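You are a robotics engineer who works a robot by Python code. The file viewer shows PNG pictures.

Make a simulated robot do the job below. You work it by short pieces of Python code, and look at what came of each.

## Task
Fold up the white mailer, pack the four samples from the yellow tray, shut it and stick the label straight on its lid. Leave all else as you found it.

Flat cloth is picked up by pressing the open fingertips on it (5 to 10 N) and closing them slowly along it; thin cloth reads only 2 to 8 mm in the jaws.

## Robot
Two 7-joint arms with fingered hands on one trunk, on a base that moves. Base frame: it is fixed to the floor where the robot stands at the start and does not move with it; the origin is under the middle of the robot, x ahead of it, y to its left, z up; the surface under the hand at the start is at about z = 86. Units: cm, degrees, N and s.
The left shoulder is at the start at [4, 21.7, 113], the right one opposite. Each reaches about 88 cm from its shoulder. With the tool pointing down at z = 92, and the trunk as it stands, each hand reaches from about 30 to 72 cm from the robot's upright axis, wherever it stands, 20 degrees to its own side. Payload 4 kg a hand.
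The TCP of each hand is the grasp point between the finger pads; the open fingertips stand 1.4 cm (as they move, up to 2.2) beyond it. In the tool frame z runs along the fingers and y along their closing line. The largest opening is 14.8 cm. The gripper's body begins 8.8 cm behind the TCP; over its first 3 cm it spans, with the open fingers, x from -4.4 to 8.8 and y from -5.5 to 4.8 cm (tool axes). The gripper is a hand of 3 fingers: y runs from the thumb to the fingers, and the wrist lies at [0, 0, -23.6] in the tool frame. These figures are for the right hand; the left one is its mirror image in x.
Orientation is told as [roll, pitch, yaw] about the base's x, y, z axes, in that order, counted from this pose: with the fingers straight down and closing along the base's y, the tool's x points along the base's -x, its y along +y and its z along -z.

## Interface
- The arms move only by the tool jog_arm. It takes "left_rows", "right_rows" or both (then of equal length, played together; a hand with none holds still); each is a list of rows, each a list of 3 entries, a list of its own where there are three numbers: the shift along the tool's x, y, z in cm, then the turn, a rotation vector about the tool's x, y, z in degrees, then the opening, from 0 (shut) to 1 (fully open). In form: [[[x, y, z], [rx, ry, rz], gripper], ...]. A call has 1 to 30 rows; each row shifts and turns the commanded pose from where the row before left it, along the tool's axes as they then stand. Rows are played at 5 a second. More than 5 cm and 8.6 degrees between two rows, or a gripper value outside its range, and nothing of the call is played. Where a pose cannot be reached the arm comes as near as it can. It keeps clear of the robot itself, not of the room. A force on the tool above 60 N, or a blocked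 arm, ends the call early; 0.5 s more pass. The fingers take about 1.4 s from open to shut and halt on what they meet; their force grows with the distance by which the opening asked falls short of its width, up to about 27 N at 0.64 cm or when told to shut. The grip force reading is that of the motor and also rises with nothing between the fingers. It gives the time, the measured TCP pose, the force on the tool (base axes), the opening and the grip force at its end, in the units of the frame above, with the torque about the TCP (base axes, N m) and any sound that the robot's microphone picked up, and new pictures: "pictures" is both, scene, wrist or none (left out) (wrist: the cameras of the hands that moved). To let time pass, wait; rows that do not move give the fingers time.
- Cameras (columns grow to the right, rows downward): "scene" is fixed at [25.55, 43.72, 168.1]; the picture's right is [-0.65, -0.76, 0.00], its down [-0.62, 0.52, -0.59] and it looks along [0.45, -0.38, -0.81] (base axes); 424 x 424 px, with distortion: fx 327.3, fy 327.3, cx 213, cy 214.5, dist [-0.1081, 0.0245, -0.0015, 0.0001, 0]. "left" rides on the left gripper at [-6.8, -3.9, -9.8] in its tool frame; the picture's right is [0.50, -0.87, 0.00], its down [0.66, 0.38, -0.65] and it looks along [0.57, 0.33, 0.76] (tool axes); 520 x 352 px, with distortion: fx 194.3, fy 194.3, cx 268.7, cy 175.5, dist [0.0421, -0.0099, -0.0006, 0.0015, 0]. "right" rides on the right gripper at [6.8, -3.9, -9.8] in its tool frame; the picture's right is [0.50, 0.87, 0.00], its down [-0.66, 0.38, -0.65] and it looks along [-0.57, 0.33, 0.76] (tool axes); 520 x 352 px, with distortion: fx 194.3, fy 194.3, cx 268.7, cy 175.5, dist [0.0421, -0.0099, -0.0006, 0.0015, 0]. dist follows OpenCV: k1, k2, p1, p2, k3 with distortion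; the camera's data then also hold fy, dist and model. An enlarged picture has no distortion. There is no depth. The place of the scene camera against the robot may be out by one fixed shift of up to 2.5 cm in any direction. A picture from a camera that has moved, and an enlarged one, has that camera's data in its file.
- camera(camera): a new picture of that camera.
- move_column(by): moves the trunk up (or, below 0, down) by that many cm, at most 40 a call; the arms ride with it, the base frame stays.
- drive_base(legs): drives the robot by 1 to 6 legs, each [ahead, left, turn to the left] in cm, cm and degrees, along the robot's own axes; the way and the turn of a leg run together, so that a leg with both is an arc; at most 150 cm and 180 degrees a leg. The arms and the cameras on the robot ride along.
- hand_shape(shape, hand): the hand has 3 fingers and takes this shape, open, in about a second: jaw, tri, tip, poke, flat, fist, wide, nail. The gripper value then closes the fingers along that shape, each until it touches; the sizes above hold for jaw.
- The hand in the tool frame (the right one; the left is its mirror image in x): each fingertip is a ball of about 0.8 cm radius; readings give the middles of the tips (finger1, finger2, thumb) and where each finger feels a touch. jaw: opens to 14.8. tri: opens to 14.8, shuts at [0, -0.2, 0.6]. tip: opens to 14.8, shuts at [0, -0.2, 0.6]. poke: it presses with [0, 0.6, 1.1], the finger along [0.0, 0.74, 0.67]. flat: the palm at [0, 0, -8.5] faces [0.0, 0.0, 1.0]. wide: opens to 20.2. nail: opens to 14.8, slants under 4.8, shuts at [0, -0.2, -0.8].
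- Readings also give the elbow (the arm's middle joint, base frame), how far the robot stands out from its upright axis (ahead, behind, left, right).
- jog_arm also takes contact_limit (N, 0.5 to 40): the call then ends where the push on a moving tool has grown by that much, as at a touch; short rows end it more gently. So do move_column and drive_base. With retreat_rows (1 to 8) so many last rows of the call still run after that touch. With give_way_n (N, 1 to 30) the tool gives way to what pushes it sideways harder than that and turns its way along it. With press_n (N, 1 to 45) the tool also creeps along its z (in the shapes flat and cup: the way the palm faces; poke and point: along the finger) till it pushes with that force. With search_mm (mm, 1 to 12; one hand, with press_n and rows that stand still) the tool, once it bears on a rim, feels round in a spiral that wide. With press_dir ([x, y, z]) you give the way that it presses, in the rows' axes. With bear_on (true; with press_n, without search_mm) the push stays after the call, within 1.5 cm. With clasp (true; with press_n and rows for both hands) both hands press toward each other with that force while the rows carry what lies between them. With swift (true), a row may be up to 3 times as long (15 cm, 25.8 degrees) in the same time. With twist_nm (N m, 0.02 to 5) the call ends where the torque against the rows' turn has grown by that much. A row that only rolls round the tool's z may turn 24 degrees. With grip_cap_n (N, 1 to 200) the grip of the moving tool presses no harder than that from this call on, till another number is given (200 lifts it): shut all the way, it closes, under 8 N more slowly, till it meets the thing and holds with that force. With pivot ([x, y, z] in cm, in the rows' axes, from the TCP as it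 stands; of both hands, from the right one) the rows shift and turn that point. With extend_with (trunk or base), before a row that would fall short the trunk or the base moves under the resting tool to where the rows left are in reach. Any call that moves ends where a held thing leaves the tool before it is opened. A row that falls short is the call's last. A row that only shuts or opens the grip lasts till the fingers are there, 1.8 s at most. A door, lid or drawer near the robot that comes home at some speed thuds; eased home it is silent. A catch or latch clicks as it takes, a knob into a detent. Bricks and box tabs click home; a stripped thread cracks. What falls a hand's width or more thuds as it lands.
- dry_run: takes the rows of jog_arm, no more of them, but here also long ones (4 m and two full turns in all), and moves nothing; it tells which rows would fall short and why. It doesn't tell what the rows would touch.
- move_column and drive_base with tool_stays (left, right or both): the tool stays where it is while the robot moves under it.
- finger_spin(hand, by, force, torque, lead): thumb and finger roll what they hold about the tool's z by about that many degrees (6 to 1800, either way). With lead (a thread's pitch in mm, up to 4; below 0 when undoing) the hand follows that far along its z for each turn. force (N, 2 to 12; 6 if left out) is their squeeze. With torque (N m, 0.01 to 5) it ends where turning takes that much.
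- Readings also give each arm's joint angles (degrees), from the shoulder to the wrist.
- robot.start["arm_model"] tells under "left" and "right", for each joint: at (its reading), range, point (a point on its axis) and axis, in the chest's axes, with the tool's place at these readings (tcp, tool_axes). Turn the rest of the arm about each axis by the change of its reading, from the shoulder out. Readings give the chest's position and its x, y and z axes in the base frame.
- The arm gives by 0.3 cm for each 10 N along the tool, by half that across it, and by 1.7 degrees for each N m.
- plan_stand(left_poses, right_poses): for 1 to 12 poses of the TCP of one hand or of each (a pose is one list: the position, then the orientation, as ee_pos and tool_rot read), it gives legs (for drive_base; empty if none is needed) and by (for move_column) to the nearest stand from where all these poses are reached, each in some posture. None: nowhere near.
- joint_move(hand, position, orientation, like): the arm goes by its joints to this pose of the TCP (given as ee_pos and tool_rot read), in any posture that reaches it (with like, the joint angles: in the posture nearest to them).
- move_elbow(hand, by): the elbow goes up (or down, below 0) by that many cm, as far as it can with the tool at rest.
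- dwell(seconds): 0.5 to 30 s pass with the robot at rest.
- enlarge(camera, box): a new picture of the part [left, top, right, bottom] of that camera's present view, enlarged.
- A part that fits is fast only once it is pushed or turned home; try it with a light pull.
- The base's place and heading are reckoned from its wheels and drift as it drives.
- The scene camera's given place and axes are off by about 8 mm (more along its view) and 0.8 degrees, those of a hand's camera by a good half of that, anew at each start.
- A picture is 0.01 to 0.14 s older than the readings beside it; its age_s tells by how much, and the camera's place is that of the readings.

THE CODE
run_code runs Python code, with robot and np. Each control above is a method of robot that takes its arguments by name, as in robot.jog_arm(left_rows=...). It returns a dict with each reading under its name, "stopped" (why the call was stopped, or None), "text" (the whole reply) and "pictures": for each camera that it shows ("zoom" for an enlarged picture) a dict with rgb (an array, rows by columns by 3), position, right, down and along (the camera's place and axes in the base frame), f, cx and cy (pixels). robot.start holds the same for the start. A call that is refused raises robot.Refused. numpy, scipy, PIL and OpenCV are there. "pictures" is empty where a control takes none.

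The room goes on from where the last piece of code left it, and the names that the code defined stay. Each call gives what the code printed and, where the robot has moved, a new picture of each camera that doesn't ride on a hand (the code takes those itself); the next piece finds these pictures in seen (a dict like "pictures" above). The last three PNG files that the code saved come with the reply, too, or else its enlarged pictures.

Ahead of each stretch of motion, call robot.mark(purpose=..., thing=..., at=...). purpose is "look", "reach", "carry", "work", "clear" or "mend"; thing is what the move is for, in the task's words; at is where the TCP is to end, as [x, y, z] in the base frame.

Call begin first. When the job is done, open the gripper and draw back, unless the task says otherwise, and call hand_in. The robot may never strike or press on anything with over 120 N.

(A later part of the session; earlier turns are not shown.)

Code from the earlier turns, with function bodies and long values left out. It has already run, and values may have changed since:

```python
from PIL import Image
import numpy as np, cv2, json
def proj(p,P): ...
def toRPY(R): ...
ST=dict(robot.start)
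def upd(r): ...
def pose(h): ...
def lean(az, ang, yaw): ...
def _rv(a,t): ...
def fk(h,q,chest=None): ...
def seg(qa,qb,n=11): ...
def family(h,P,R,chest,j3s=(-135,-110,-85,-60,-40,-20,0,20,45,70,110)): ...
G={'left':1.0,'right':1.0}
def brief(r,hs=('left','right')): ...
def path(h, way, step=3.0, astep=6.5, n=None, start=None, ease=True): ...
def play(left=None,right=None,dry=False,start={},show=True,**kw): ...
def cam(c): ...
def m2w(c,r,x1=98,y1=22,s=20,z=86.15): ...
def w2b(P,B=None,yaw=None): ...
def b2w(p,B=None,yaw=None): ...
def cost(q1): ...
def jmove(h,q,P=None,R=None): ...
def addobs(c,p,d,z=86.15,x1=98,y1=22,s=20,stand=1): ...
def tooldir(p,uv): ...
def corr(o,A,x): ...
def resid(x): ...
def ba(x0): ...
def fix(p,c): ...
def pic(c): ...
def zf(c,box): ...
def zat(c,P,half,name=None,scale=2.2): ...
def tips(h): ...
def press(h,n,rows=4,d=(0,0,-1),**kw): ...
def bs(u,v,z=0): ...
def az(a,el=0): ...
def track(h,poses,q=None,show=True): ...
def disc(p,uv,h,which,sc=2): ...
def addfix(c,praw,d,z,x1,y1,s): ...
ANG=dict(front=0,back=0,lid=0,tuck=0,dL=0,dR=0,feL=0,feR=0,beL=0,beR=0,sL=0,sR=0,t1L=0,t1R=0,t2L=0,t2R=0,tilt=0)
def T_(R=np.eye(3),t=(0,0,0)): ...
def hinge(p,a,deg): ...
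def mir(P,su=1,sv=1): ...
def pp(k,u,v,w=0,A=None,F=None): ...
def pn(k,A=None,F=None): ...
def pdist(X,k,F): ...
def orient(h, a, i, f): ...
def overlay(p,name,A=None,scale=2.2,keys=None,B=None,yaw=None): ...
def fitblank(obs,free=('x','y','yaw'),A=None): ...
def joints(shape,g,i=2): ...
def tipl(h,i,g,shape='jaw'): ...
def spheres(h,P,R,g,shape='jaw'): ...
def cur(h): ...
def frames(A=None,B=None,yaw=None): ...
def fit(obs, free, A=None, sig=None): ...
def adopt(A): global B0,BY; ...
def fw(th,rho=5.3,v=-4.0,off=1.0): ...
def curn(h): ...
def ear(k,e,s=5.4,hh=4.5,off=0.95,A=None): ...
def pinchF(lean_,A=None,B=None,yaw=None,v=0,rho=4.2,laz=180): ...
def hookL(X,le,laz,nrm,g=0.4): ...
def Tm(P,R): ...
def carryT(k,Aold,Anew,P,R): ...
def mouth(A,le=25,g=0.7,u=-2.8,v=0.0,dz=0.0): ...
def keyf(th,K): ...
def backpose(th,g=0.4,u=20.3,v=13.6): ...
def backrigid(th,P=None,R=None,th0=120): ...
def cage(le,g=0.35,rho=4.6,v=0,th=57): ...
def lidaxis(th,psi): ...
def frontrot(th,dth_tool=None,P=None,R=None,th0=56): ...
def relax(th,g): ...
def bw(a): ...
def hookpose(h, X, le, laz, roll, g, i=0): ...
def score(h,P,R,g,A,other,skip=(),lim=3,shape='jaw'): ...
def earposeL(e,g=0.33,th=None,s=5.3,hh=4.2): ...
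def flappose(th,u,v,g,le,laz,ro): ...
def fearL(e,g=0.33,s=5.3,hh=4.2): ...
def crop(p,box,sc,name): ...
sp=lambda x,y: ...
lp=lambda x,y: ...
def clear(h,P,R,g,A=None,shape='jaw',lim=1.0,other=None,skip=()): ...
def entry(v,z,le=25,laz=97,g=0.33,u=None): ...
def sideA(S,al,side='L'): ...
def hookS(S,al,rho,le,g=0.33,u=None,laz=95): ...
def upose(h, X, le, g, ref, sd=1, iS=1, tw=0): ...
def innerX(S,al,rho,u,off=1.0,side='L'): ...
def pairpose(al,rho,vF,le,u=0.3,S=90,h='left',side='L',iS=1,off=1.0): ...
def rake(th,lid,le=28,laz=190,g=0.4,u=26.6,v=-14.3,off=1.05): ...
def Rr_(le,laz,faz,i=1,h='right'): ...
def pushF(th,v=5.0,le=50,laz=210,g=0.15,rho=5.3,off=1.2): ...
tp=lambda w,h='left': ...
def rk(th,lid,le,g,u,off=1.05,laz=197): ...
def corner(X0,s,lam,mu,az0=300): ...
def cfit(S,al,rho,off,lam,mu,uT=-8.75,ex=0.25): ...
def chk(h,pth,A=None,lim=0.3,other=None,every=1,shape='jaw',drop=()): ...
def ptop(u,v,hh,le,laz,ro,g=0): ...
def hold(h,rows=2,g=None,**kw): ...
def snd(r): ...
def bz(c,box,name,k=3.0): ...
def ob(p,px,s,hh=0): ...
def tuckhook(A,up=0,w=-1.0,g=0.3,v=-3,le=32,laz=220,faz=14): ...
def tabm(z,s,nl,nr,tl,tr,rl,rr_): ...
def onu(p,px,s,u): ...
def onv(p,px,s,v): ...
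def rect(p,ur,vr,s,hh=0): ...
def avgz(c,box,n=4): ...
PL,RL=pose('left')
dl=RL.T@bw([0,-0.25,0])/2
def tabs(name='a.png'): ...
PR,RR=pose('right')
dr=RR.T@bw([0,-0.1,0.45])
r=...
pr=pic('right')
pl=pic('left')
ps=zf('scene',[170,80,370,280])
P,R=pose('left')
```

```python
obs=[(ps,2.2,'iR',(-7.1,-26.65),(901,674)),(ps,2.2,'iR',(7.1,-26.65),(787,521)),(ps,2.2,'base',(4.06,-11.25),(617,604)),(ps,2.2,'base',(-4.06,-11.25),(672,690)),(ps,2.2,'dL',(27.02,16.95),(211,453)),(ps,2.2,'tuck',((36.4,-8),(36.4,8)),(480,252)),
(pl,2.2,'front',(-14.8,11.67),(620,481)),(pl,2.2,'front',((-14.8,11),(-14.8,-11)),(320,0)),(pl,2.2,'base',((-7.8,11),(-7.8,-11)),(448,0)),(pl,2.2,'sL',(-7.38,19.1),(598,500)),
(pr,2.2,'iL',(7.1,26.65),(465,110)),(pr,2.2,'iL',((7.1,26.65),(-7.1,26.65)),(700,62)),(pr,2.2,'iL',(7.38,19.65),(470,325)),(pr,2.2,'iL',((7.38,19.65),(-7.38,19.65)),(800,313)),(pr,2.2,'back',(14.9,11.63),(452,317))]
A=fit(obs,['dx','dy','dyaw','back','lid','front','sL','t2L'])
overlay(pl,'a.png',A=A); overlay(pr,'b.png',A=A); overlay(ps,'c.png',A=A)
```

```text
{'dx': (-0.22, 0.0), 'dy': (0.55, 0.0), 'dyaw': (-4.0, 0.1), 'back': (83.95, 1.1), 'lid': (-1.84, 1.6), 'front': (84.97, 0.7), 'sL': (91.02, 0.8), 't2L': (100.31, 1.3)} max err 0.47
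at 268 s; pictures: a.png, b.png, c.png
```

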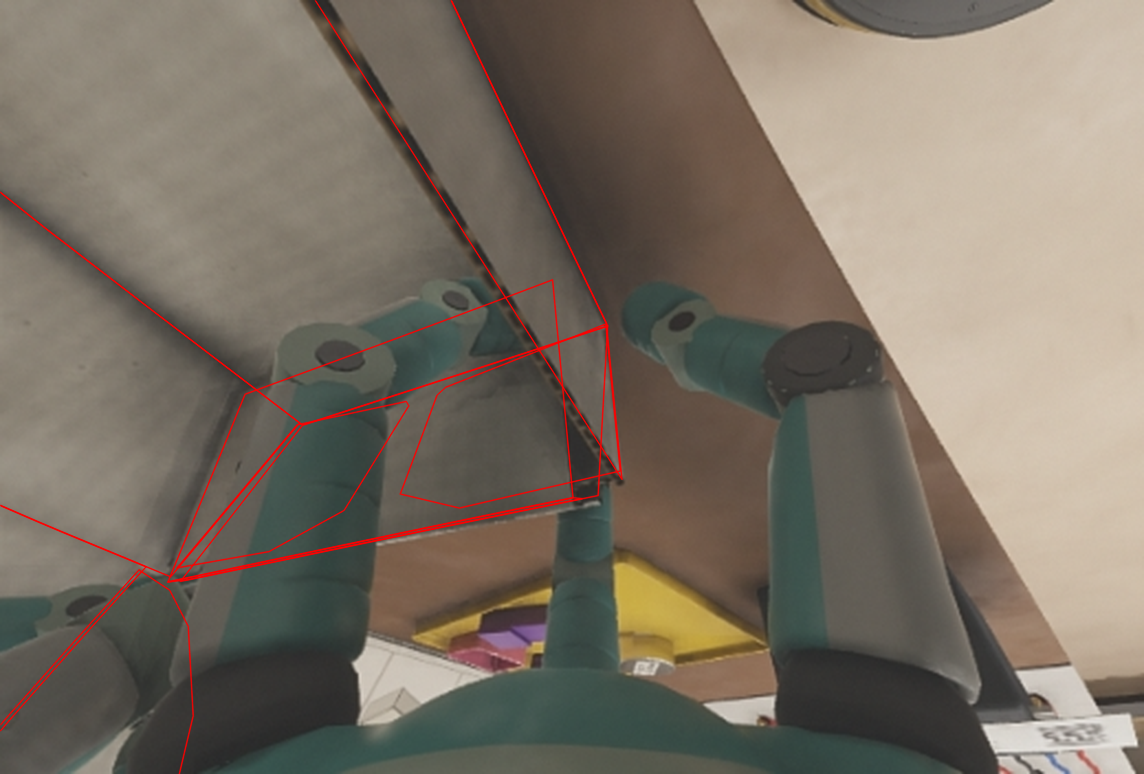

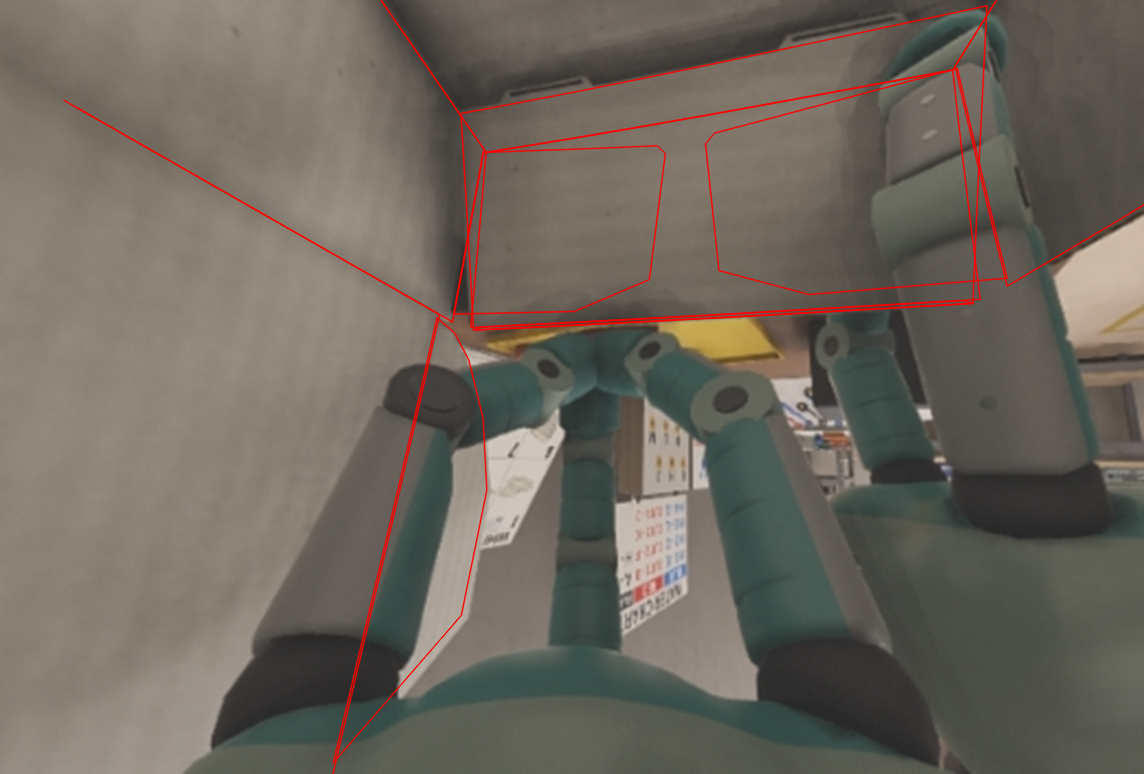

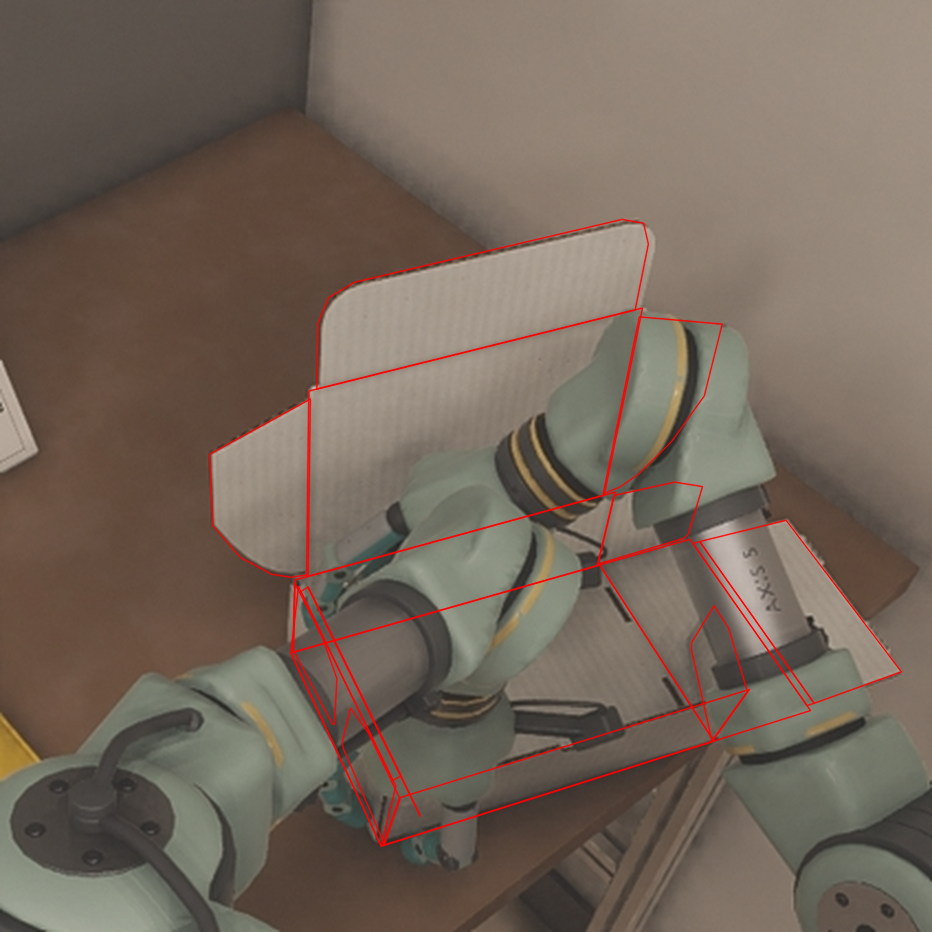

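```python
adopt(A); P,R=pose('left')
T0=w2b(np.array([P+R@np.array(t) for t in ST['left_fingertips']])); print(T0.round(2), w2b(np.array([P+R@np.array(t) for t in ST['left_touch'][:2]])).round(2) if not isinstance(ST['left_touch'],str) else ST['left_touch'])
def f0pose(X,az0,g,lam=3,mu=0):
    Rt=_rv(bw([0,-1,0]),np.radians(lam))@_rv(bw([-1,0,0]),np.radians(mu)); Rr=Rt@orient('left',[0,0,1.],0,bw(az(az0))); return b2w(X)-Rr@tipl('left',0,g),Rr,g
print('now az0',np.degrees(np.arctan2(*(w2b(P+R@az(150))-w2b(P))[1::-1])))
OR=curn('right')
for X,a0,g,al in(([-5.9,9.1,2.6],298,0.27,160),([-5.6,9.1,2.5],283,0.27,160),([-5.3,9.2,2.3],272,0.22,162),([-5.2,9.9,2.0],270,0.13,172),([-5.2,10.4,1.9],270,0.065,180)):
    w=f0pose(X,a0,g); print(tp(w),clear('left',*w,A=dict(sL=90,t1L=62,t2L=al-62),lim=0.5,other=OR))
```

```text
B0 [53.09 -6.5  86.18] yaw -21.2
[[-5.98  8.86  2.6 ]
 [-6.44 12.72  2.66]
 [-9.5  10.31  2.45]] [[-5.95  9.45  2.31]
 [-6.54 12.04  2.69]]
now az0 -53.10970919173458
[[-5.9, 9.1, 2.6], [-5.7, 13.9, 2.6], [-10.0, 11.7, 2.4]] {'f0-iL': 0.1, 'tip0-iL': -0.8}
[[-5.6, 9.1, 2.5], [-4.2, 13.7, 2.6], [-8.9, 12.6, 2.3]] {'tip2-front': 0.5, 'tip2-feL': 0.5, 'f0-iL': 0.1, 'tip0-iL': -0.8, 'palm-hand': 0.4}
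[[-5.3, 9.2, 2.3], [-3.3, 12.9, 2.4], [-7.5, 12.8, 2.2]] {'tip2-front': 0.4, 'tip1-feL': 0.3, 'tip2-feL': 0.2, 'tip1-sL': 0.1, 'f2-sL': 0.5, 'tip2-sL': 0.0, 'f0-iL': 0.2, 'tip0-iL': -0.8, 'palm-hand': -0.2}
[[-5.2, 9.9, 2.0], [-3.7, 12.5, 2.1], [-6.7, 12.5, 1.9]] {'f1-feL': 0.4, 'tip1-feL': -0.0, 'f2-feL': 0.4, 'tip2-feL': -0.0, 'f1-sL': 0.2, 'tip1-sL': -0.2, 'f2-sL': 0.2, 'tip2-sL': -0.2, 'f0-iL': 0.4, 'tip0-iL': -0.6, 'palm-hand': -0.4}
[[-5.2, 10.4, 1.9], [-4.1, 12.3, 2.0], [-6.3, 12.3, 1.8]] {'tip0-feL': 0.2, 'f1-feL': 0.2, 'tip1-feL': -0.2, 'f2-feL': 0.2, 'tip2-feL': -0.2, 'tip0-sL': 0.4, 'f1-sL': 0.0, 'tip1-sL': -0.4, 'f2-sL': 0.0, 'tip2-sL': -0.4, 'tip0-iL': -0.3, 'tip1-iL': 0.3, 'tip2-iL': 0.3, 'palm-hand': -0.4}
at 268 s; pictures: none, as the robot has not moved
```

```python
AF=dict(sL=90,t1L=70,t2L=110,front=88,back=84,lid=0)
wl=f0pose([-6.4,10.35,2.9],303,0.06); OL2=spheres('left',*wl[:2],0.1)
def pfoot(u,v,hh,le,laz,ro):
    _,Rr,_=hookpose('right',b2w([u,v,hh]),le,laz,90+ro,0,1); return b2w([u,v,hh])-Rr@[0,0,0.6],Rr,0
for u,le,laz,ro in((2.8,35,255,0),(3.2,40,258,0),(3.0,32,258,0),(2.6,42,262,0),(3.0,40,255,-6)):
    w=pfoot(u,9.7,1.15,le,laz,ro); print((u,le,laz,ro),tp(w,'right'),clear('right',*w,A=AF,lim=0.7,other=OL2))
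    play(right=path('right',[pfoot(u,7.5,8,le,laz,ro),pfoot(u,7.8,3,le,laz,ro),w,pfoot(u,10.7,0.2,le,laz,ro)],step=2),dry=True)
```

```text
(2.8, 35, 255, 0) [[2.0, 9.6, 0.9], [3.0, 10.3, 1.6], [3.4, 9.2, 0.9]] {'f0-base': 0.2, 'tip0-base': 0.1, 'f2-base': 0.2, 'tip2-base': 0.1, 'f1-beL': -0.7, 'tip1-beL': 0.3, 'f1-sL': -0.5, 'tip1-sL': 0.5, 'f1-tL': -0.8, 'tip0-iL': 0.5, 'f1-iL': -0.8, 'tip1-iL': -0.3, 'f0-table': 0.4, 'tip0-table': 0.3, 'f2-table': 0.4, 'tip2-table': 0.3, 'palm-hand': 0.7}
every row is in reach
right fingertips at the last pose, as now bent (base frame): [[59.0, 2.8, 86.5], [59.9, 3.1, 86.9], [59.6, 2.1, 86.6]]
(3.2, 40, 258, 0) [[2.5, 9.5, 0.9], [3.3, 10.3, 1.7], [3.8, 9.3, 0.9]] {'f0-base': 0.1, 'tip0-base': 0.0, 'f2-base': 0.1, 'tip2-base': 0.0, 'f1-beL': -0.5, 'tip1-beL': 0.3, 'f1-sL': -0.3, 'tip1-sL': 0.5, 'f1-tL': -0.4, 'tip0-iL': 0.5, 'f1-iL': -0.8, 'tip1-iL': -0.2, 'f0-table': 0.4, 'tip0-table': 0.3, 'f2-table': 0.4, 'tip2-table': 0.3}
every row is in reach
right fingertips at the last pose, as now bent (base frame): [[59.3, 2.7, 86.5], [60.2, 2.9, 86.9], [60.0, 1.9, 86.6]]
(3.0, 32, 258, 0) [[2.3, 9.5, 0.9], [3.1, 10.4, 1.6], [3.6, 9.2, 0.9]] {'f0-base': 0.3, 'tip0-base': 0.1, 'f2-base': 0.3, 'tip2-base': 0.1, 'f1-beL': -0.8, 'tip1-beL': 0.3, 'f1-sL': -0.7, 'tip1-sL': 0.5, 'f1-tL': -0.8, 'tip0-iL': 0.6, 'f1-iL': -0.8, 'tip1-iL': -0.3, 'f0-table': 0.5, 'tip0-table': 0.3, 'f2-table': 0.5, 'tip2-table': 0.3}
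every row is in reach
right fingertips at the last pose, as now bent (base frame): [[59.1, 2.7, 86.5], [60.0, 3.0, 86.8], [59.8, 2.0, 86.6]]
(2.6, 42, 262, 0) [[1.9, 9.5, 0.9], [2.7, 10.3, 1.7], [3.2, 9.3, 0.9]] {'f0-base': 0.1, 'tip0-base': 0.0, 'f2-base': 0.1, 'tip2-base': 0.0, 'f1-beL': -0.4, 'tip1-beL': 0.3, 'f1-sL': -0.2, 'tip1-sL': 0.5, 'f1-tL': -0.2, 'tip0-iL': 0.6, 'f1-iL': -0.8, 'tip1-iL': -0.2, 'f0-table': 0.3, 'tip0-table': 0.3, 'f2-table': 0.3, 'tip2-table': 0.3}
every row is in reach
right fingertips at the last pose, as now bent (base frame): [[58.7, 2.8, 86.5], [59.6, 3.1, 86.9], [59.5, 2.2, 86.6]]
(3.0, 40, 255, -6) [[2.3, 9.5, 0.8], [3.1, 10.3, 1.7], [3.6, 9.3, 0.9]] {'f0-base': 0.0, 'tip0-base': -0.0, 'f2-base': 0.2, 'tip2-base': 0.1, 'f1-beL': -0.5, 'tip1-beL': 0.3, 'f1-sL': -0.3, 'tip1-sL': 0.5, 'f1-tL': -0.5, 'tip0-iL': 0.6, 'f1-iL': -0.8, 'tip1-iL': -0.2, 'f0-table': 0.3, 'tip0-table': 0.2, 'f2-table': 0.5, 'tip2-table': 0.3}
every row is in reach
right fingertips at the last pose, as now bent (base frame): [[59.1, 2.7, 86.4], [60.0, 3.0, 86.9], [59.8, 2.0, 86.6]]
at 268 s; pictures: scene
```

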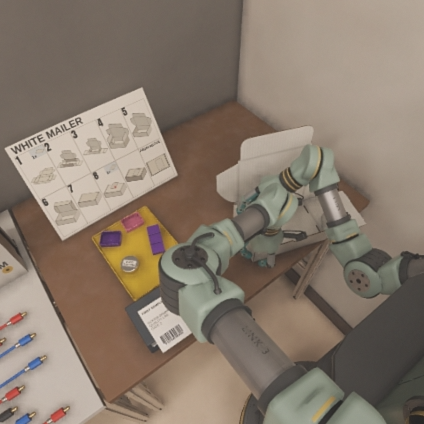

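```python
KL=[f0pose([-6.1,9.0,2.5],295,0.22),f0pose([-6.0,9.3,2.3],282,0.25),f0pose([-5.2,9.5,2.1],275,0.23),f0pose([-4.9,10.0,1.9],273,0.14),f0pose([-4.9,10.35,1.8],273,0.065)]
wr=ptop(3.9,11.45,8.95,44,256,0); ORn=spheres('right',*wr)
for w,al in zip(KL,(160,163,167,175,180)): print(tp(w),{k:v for k,v in clear('left',*w,A=dict(sL=89,t1L=62,t2L=al-62),lim=0.6,other=ORn).items() if 'eL' not in k})
print(tp(wr,'right'),clear('right',*wr,lim=0.8), tp((*pose('right'),0),'right'))
pL=path('left',KL,step=0.8,astep=5); print(len(pL)); track('left',pL); play(left=pL,dry=True)
play(right=path('right',[wr,ptop(3.9,11.45,6.8,44,256,0)],step=1,astep=3),dry=True)
```

```text
[[-6.1, 9.0, 2.5], [-5.7, 13.2, 2.5], [-9.5, 11.4, 2.3]] {'tip2-front': 0.5, 'tip1-sL': 0.4, 'f0-iL': 0.2, 'tip0-iL': -0.7}
[[-6.0, 9.3, 2.3], [-4.6, 13.7, 2.4], [-9.1, 12.7, 2.1]] {'f0-iL': 0.2, 'tip0-iL': -0.8}
[[-5.2, 9.5, 2.1], [-3.4, 13.4, 2.2], [-7.7, 13.0, 2.0]] {'tip2-sL': 0.3, 'f0-iL': 0.3, 'tip0-iL': -0.6, 'palm-hand': 0.4}
[[-4.9, 10.0, 1.9], [-3.5, 12.8, 2.0], [-6.6, 12.7, 1.8]] {'f1-sL': 0.5, 'tip1-sL': 0.0, 'f2-sL': 0.2, 'tip2-sL': -0.1, 'f0-iL': 0.6, 'tip0-iL': -0.4, 'palm-hand': -0.1}
[[-4.9, 10.4, 1.8], [-3.9, 12.3, 1.9], [-6.1, 12.2, 1.7]] {'f2-front': 0.6, 'tip0-sL': 0.5, 'f1-sL': 0.0, 'tip1-sL': -0.5, 'f2-sL': -0.2, 'tip2-sL': -0.6, 'tip0-iL': -0.2, 'tip1-iL': 0.2, 'f2-iL': 0.5, 'tip2-iL': 0.1, 'palm-hand': -0.2}
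[[3.2, 11.3, 8.7], [4.0, 12.0, 9.5], [4.5, 11.0, 8.7]] {'f0-sL': 0.8, 'tip0-sL': 0.6, 'tip2-sL': 0.7, 'f0-tL': 0.2, 'tip0-tL': 0.1, 'f2-tL': 0.6, 'tip2-tL': 0.1, 'f0-iL': 0.3, 'tip0-iL': 0.4, 'f2-iL': 0.5, 'tip2-iL': 0.3} [[2.5, 10.9, 8.7], [3.4, 11.6, 9.5], [3.9, 10.6, 8.8]]
10
    [  76.    7. -103.   81. -131.   87. -137.] 0.0 [ 43.  32. 121.]
    [  76.    7. -104.   81. -129.   85. -145.] 0.0 [ 43.  33. 122.]
    [  77.    7. -105.   80. -127.   83. -154.] 0.0 [ 43.  33. 122.]
    [  78.    7. -106.   78. -125.   82. -165.] 0.0 [ 43.  32. 122.]
    [  79.    5. -109.   73. -120.   78. -172.] 0.0 [ 43.  31. 123.]
every row is in reach
left fingertips at the last pose, as now bent (base frame): [[51.9, 4.0, 88.1], [54.9, 6.6, 88.2], [51.2, 7.7, 88.0]]
every row is in reach
right fingertips at the last pose, as now bent (base frame): [[60.3, 3.1, 93.1], [61.1, 3.3, 93.6], [60.9, 2.4, 93.1]]
at 268 s; pictures: scene
```

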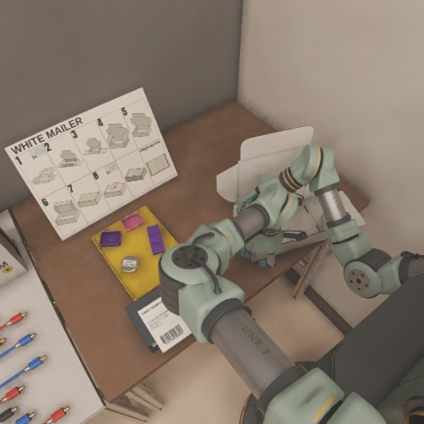

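```python
wr=ptop(3.9,11.45,9.1,44,256,0)
robot.mark(purpose='reach',thing='white mailer: top of the left side wall',at=wr[0].round(1).tolist())
r=play(right=path('right',[wr],step=1,astep=3),show=False)
r=press('right',16,rows=5,bear_on=True); print(w2b(pose('right')[0]))
KL[3]=f0pose([-4.9,10.0,1.9],275,0.14); KL[4]=f0pose([-4.9,10.35,1.8],275,0.065)
pL=path('left',KL,step=0.7,astep=4.5)
robot.mark(purpose='work',thing='white mailer: press the left inner wall out against the ears',at=KL[-1][0].round(1).tolist())
r=play(left=pL,grip_cap_n=200); print(snd(r),ST['left_fingertips'],ST['right_ft_force'])
pl=pic('left'); overlay(pl,'b.png',A=AF); pr=pic('right'); overlay(pr,'c.png',A=AF)
```

```text
t 270.8 stopped: None
  right [60.71, 2.57, 94.8] [25.9, -37.6, 16.3] F [-0.2, -2.0, 15.2] gap 0.0 grip 27.3 q [33.1, -13.3, 13.8, 86.0, 161.4, 120.1, 17.1] elbow [25.44, -3.14, 102.87]
  > left_mean force: [0.13, 0.45, -0.1]
  > left_touch: [[-1.14, 1.11, 0.84], [1.32, 1.11, 0.61], -]
  > right_mean force: [0.3, -0.87, 7.22]
  > right_still pressing with: 16
  > right joints allow a turn about the tool's z of: [10.0, -190.0]
  > stops so far: 3
[ 3.83 11.21  8.62]
t 273.5 stopped: None
  left [52.58, 6.35, 88.63] [2.8, 1.3, -136.4] F [-3.1, 1.9, 1.6] gap 2.65 grip 27.0 q [78.1, 5.3, -107.3, 74.7, -122.9, 80.0, -169.9] elbow [42.64, 31.34, 122.49]
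  > left_touch: [[-1.07, 0.25, 0.21], [0.1, -0.21, 0.05], [-0.23, -0.82, 0.09]]
  > right_still pressing with: 16
  > left joints allow a turn about the tool's z of: [0.0, -360.0]
  > stops so far: 3
[] [[-1.5, 0.52, 0.19], [0.62, -0.13, -0.33], [-0.02, -1.07, 0.1]] [2.7, -2.0, 14.9]
at 274 s; pictures: scene, b.png, c.png
```

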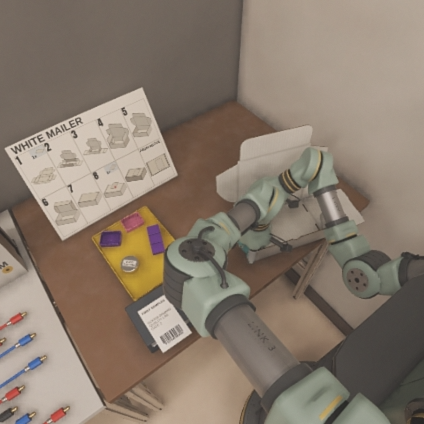

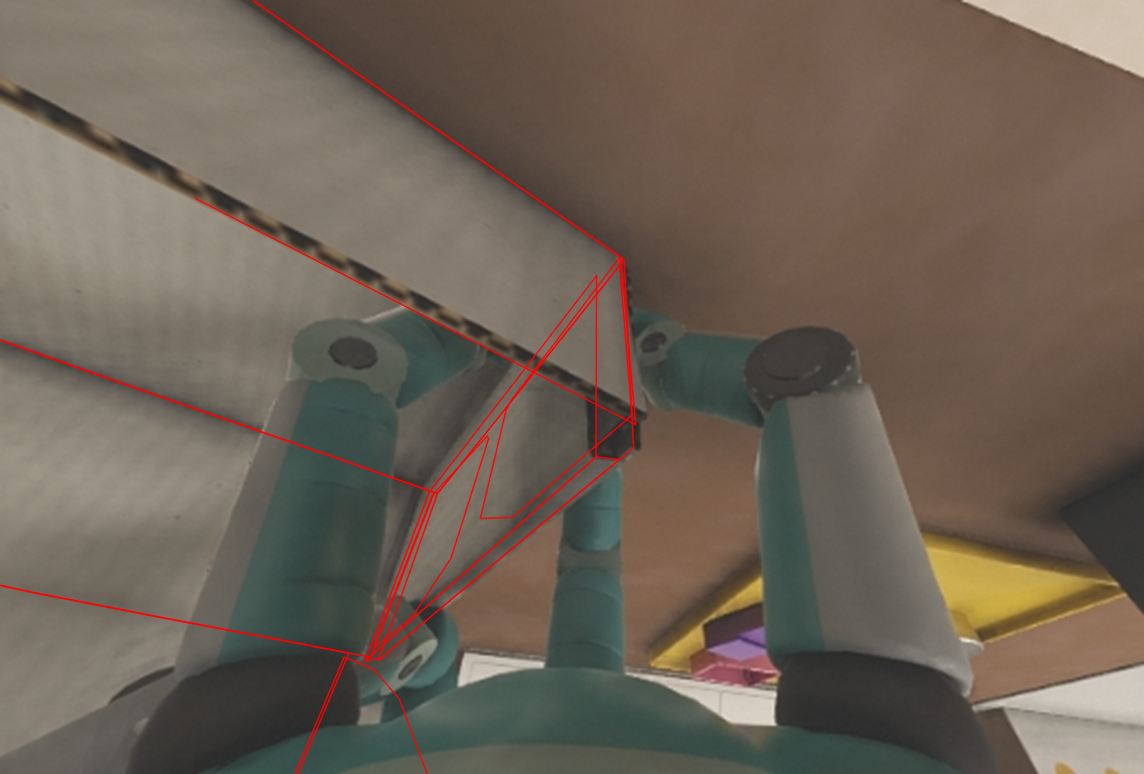

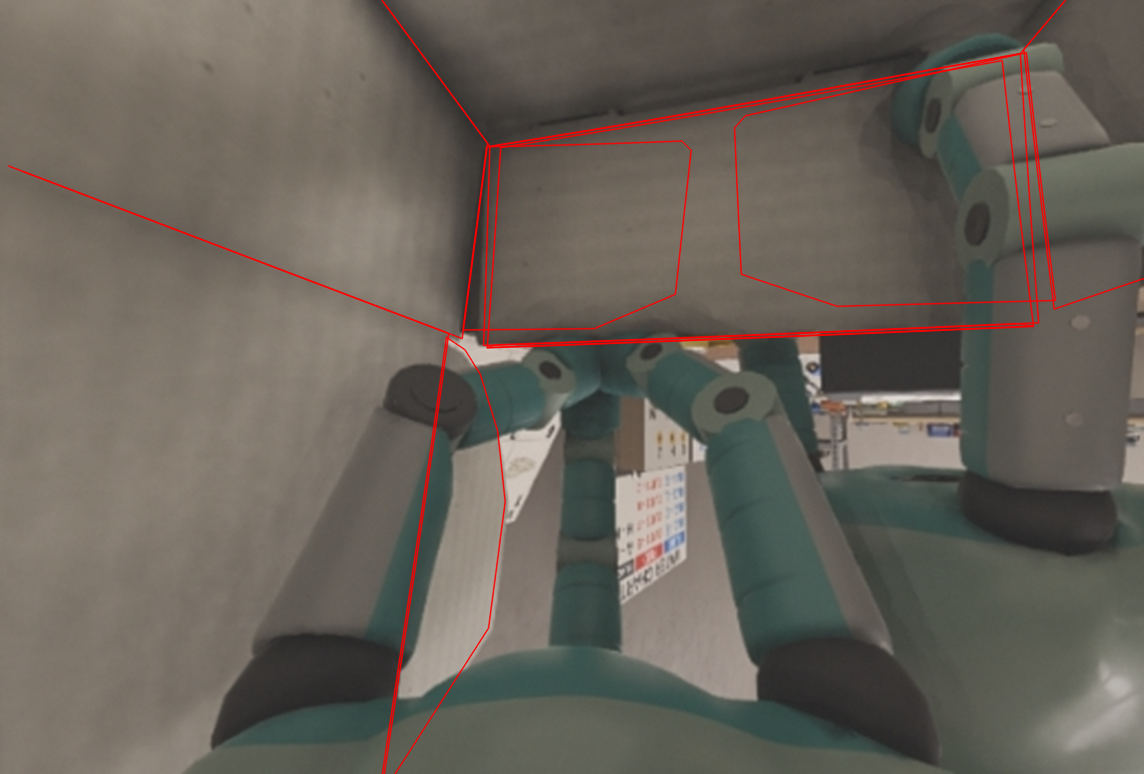

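```python
def zw(c,X,half,n=2):
    p=pic(c); uv=proj(p,np.array([X]))[0]; H,Wd=p['rgb'].shape[:2]; hw=half; hh=half*352/520
    x0=min(max(uv[0]-hw,0),Wd-2*hw); y0=min(max(uv[1]-hh,0),H-2*hh); return avgz(c,[int(x0),int(y0),int(x0+2*hw),int(y0+2*hh)],n)
def tabs(name='a.png',c='right',sd=1):
    za=zw(c,b2w([4,sd*11.1,0]),36); zb=zw(c,b2w([-4,sd*11.1,0]),42); vr=(10.3,11.9) if sd>0 else (-11.9,-10.3)
    im=np.vstack([rect(za,(1.8,6.1),vr,300),rect(zb,(-6.3,-2.0),vr,300)]); lo,hi=np.percentile(im[im.sum(-1)>0],[0.5,99]); im=np.clip((im-lo)/(hi-lo),0,1)**0.7*255
    Image.fromarray(im.astype(np.uint8)).save(name); print(w2b(za['position']))
tabs(); z3=bz('left',[240,165,320,220],'b.png'); z4=bz('left',[140,220,260,330],'c.png')
```

```text
[ 0.44 -1.64 10.01]
at 274 s; pictures: a.png, b.png, c.png
```

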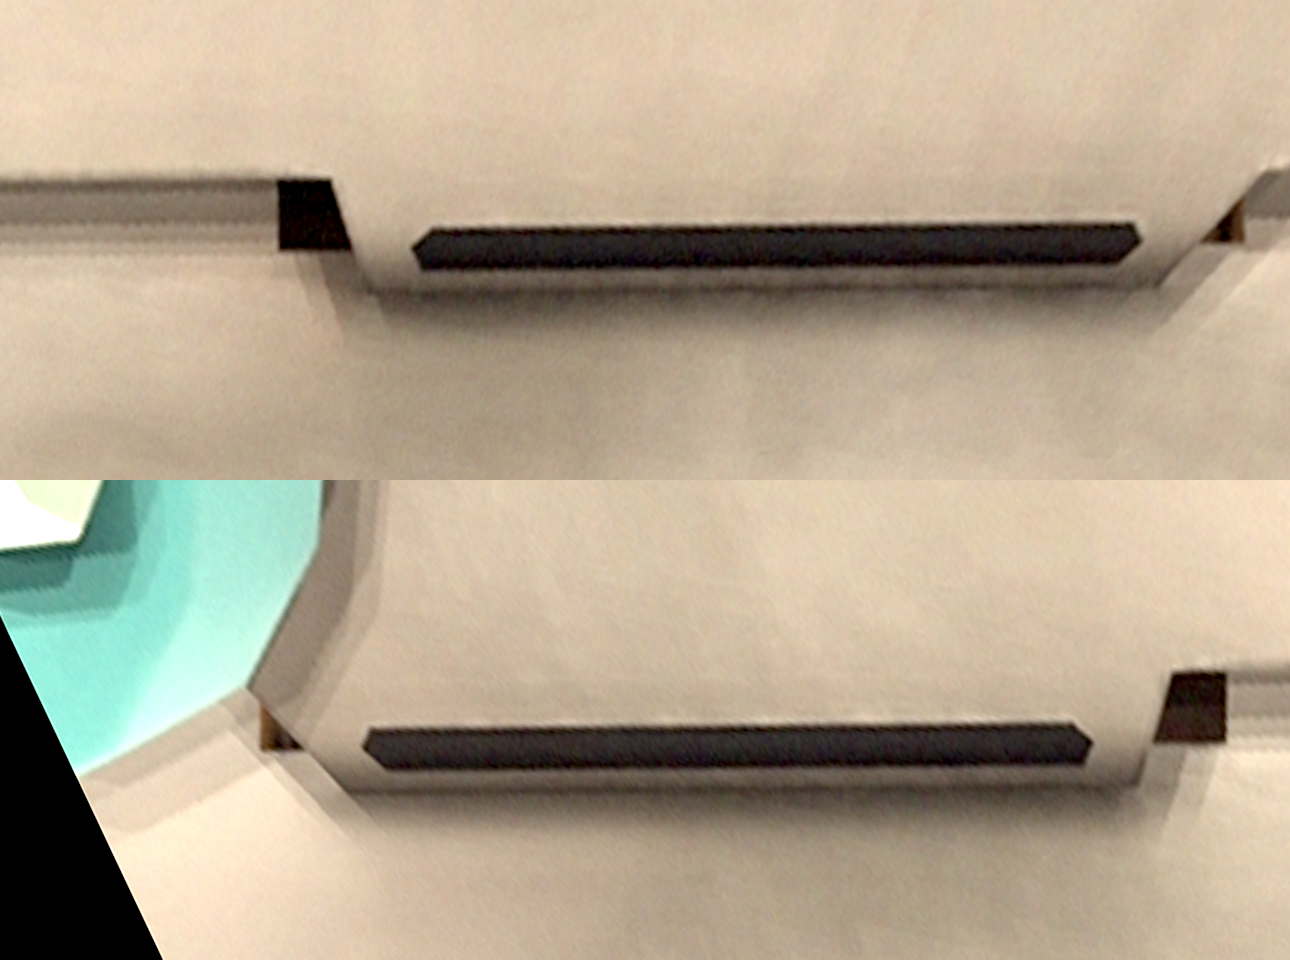

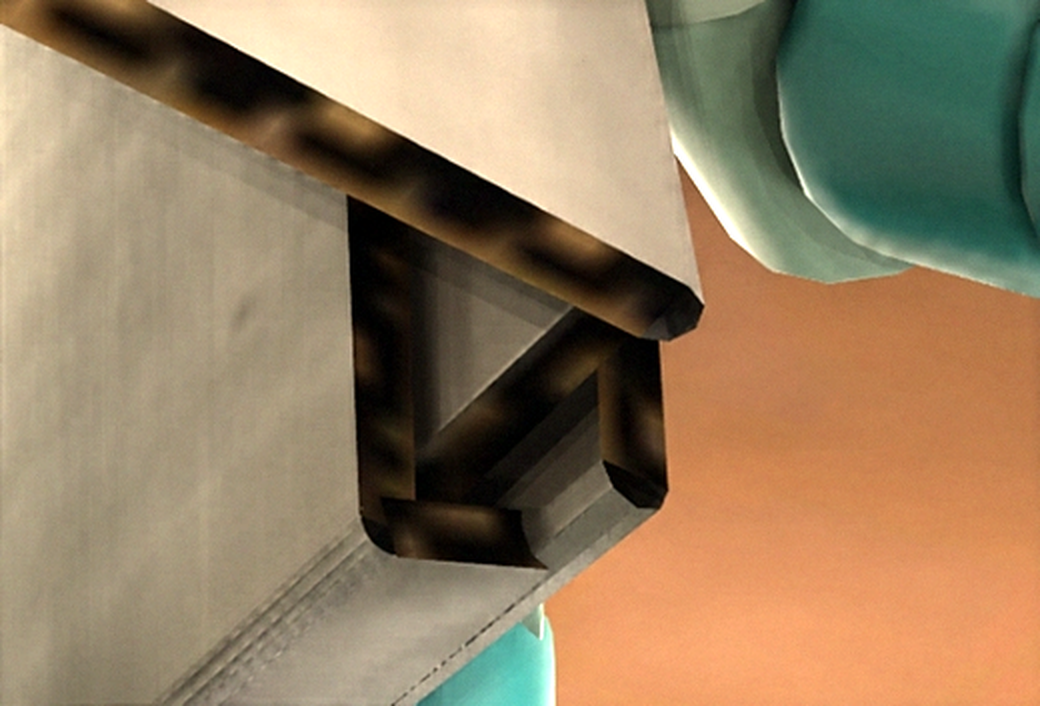

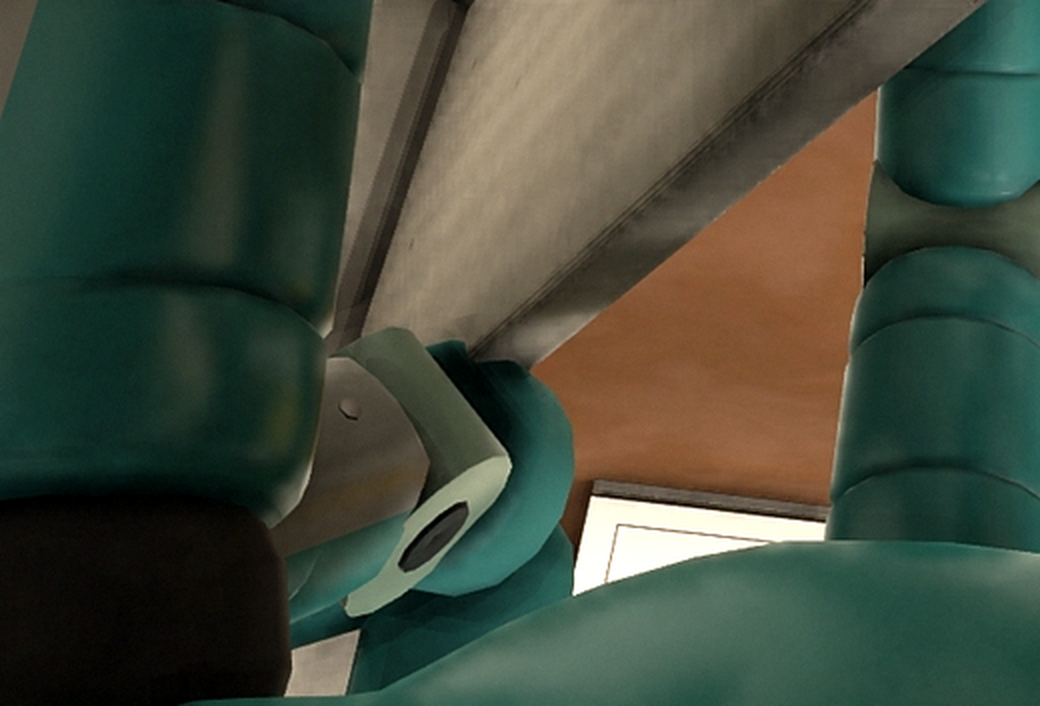

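```python
PR,RR=pose('right'); dr=RR.T@bw([0,0,0.55]); G['left']=0
r=upd(robot.jog_arm(right_rows=[[dr.round(3).tolist(),[0,0,0],0]]*3+[[[0,0,0],[0,0,0],0]]*2,left_rows=[[[0,0,0],[0,0,0],0]]*5)); brief(r); print(snd(r),w2b(pose('right')[0]),ST['left_fingertips'])
tabs(); z3=bz('left',[240,165,320,220],'b.png')
```

```text
t 275.1 stopped: None
  left [52.78, 6.14, 88.52] [3.0, 1.3, -136.2] F [0.0, 0.3, 0.1] gap 2.46 grip 26.9 q [78.2, 5.3, -107.2, 75.0, -123.2, 79.9, -169.5] elbow [42.64, 31.34, 122.49]
  right [60.57, 2.56, 95.43] [25.9, -36.9, 16.1] F [-0.9, 0.0, 0.4] gap 0.0 grip 27.1 q [33.3, -13.0, 12.8, 87.2, 160.2, 122.4, 17.6] elbow [25.75, -3.29, 102.51]
  > left_mean force: [-0.23, 0.2, 0.74]
  > left_touch: [[-0.94, 0.33, 0.17], -, [-0.09, -0.62, -0.03]]
  > right_mean force: [0.17, -0.06, 0.37]
  > left joints allow a turn about the tool's z of: [0.0, -360.0]
  > right joints allow a turn about the tool's z of: [10.0, -190.0]
  > stops so far: 3
[] [ 3.71 11.15  9.25] [[-1.36, 0.53, 0.2], [0.52, -0.01, -0.2], [0.03, -1.03, 0.1]]
[ 0.18 -1.55 10.85]
at 275 s; pictures: scene, a.png, b.png
```

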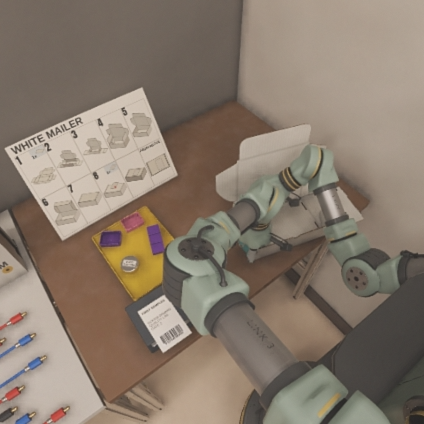

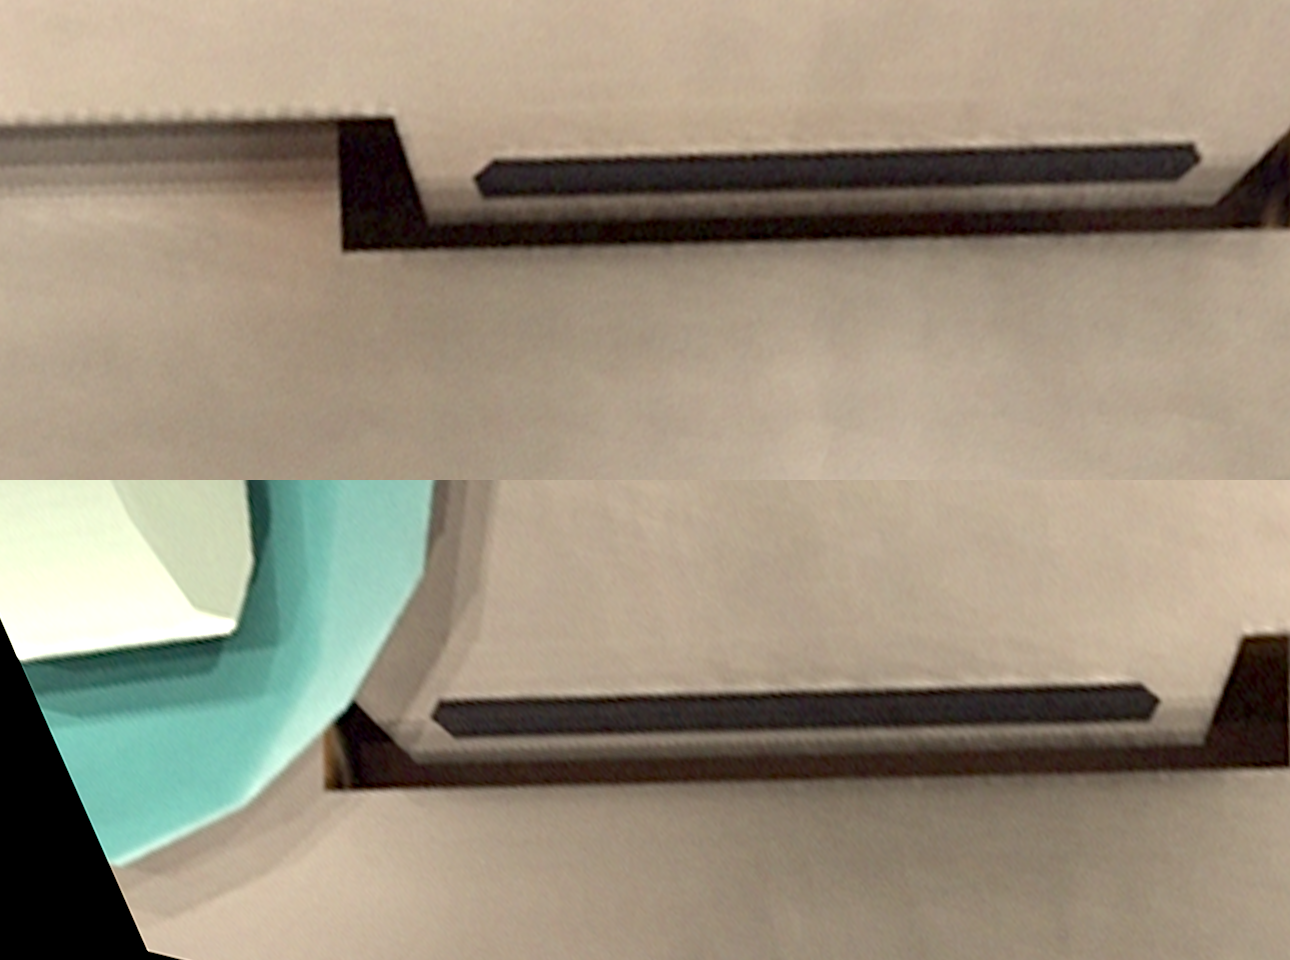

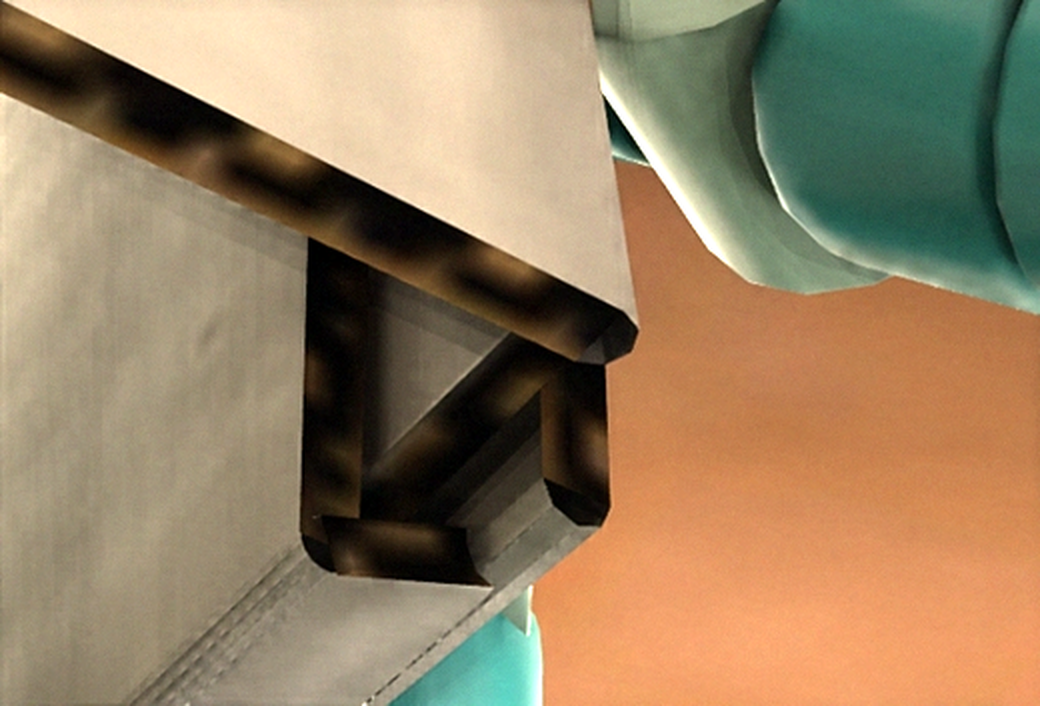

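```python
p=pic('scene'); c=proj(p,np.array([b2w([0,-12,0])]))[0]; print(c)
zs=avgz('scene',[int(c[0]-30),int(c[1]-30),int(c[0]+30),int(c[1]+30)],6)
im=rect(zs,(-9,9),(-15,-8),70); lo,hi=np.percentile(im[im.sum(-1)>0],[0.5,99.5]); Image.fromarray((np.clip((im-lo)/(hi-lo),0,1)*255).astype(np.uint8)).save('a.png')
im=zs['rgb']; Image.fromarray(np.clip(im*1.5,0,255).astype(np.uint8)).resize((1060,1060),Image.BICUBIC).save('b.png')
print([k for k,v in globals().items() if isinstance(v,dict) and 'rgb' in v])
```

```text
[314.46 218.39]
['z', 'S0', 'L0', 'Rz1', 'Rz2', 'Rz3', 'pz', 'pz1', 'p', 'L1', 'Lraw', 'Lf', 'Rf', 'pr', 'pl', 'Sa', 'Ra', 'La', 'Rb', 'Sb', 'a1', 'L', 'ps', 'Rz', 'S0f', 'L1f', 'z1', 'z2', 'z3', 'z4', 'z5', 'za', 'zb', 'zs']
at 275 s; pictures: a.png, b.png
```

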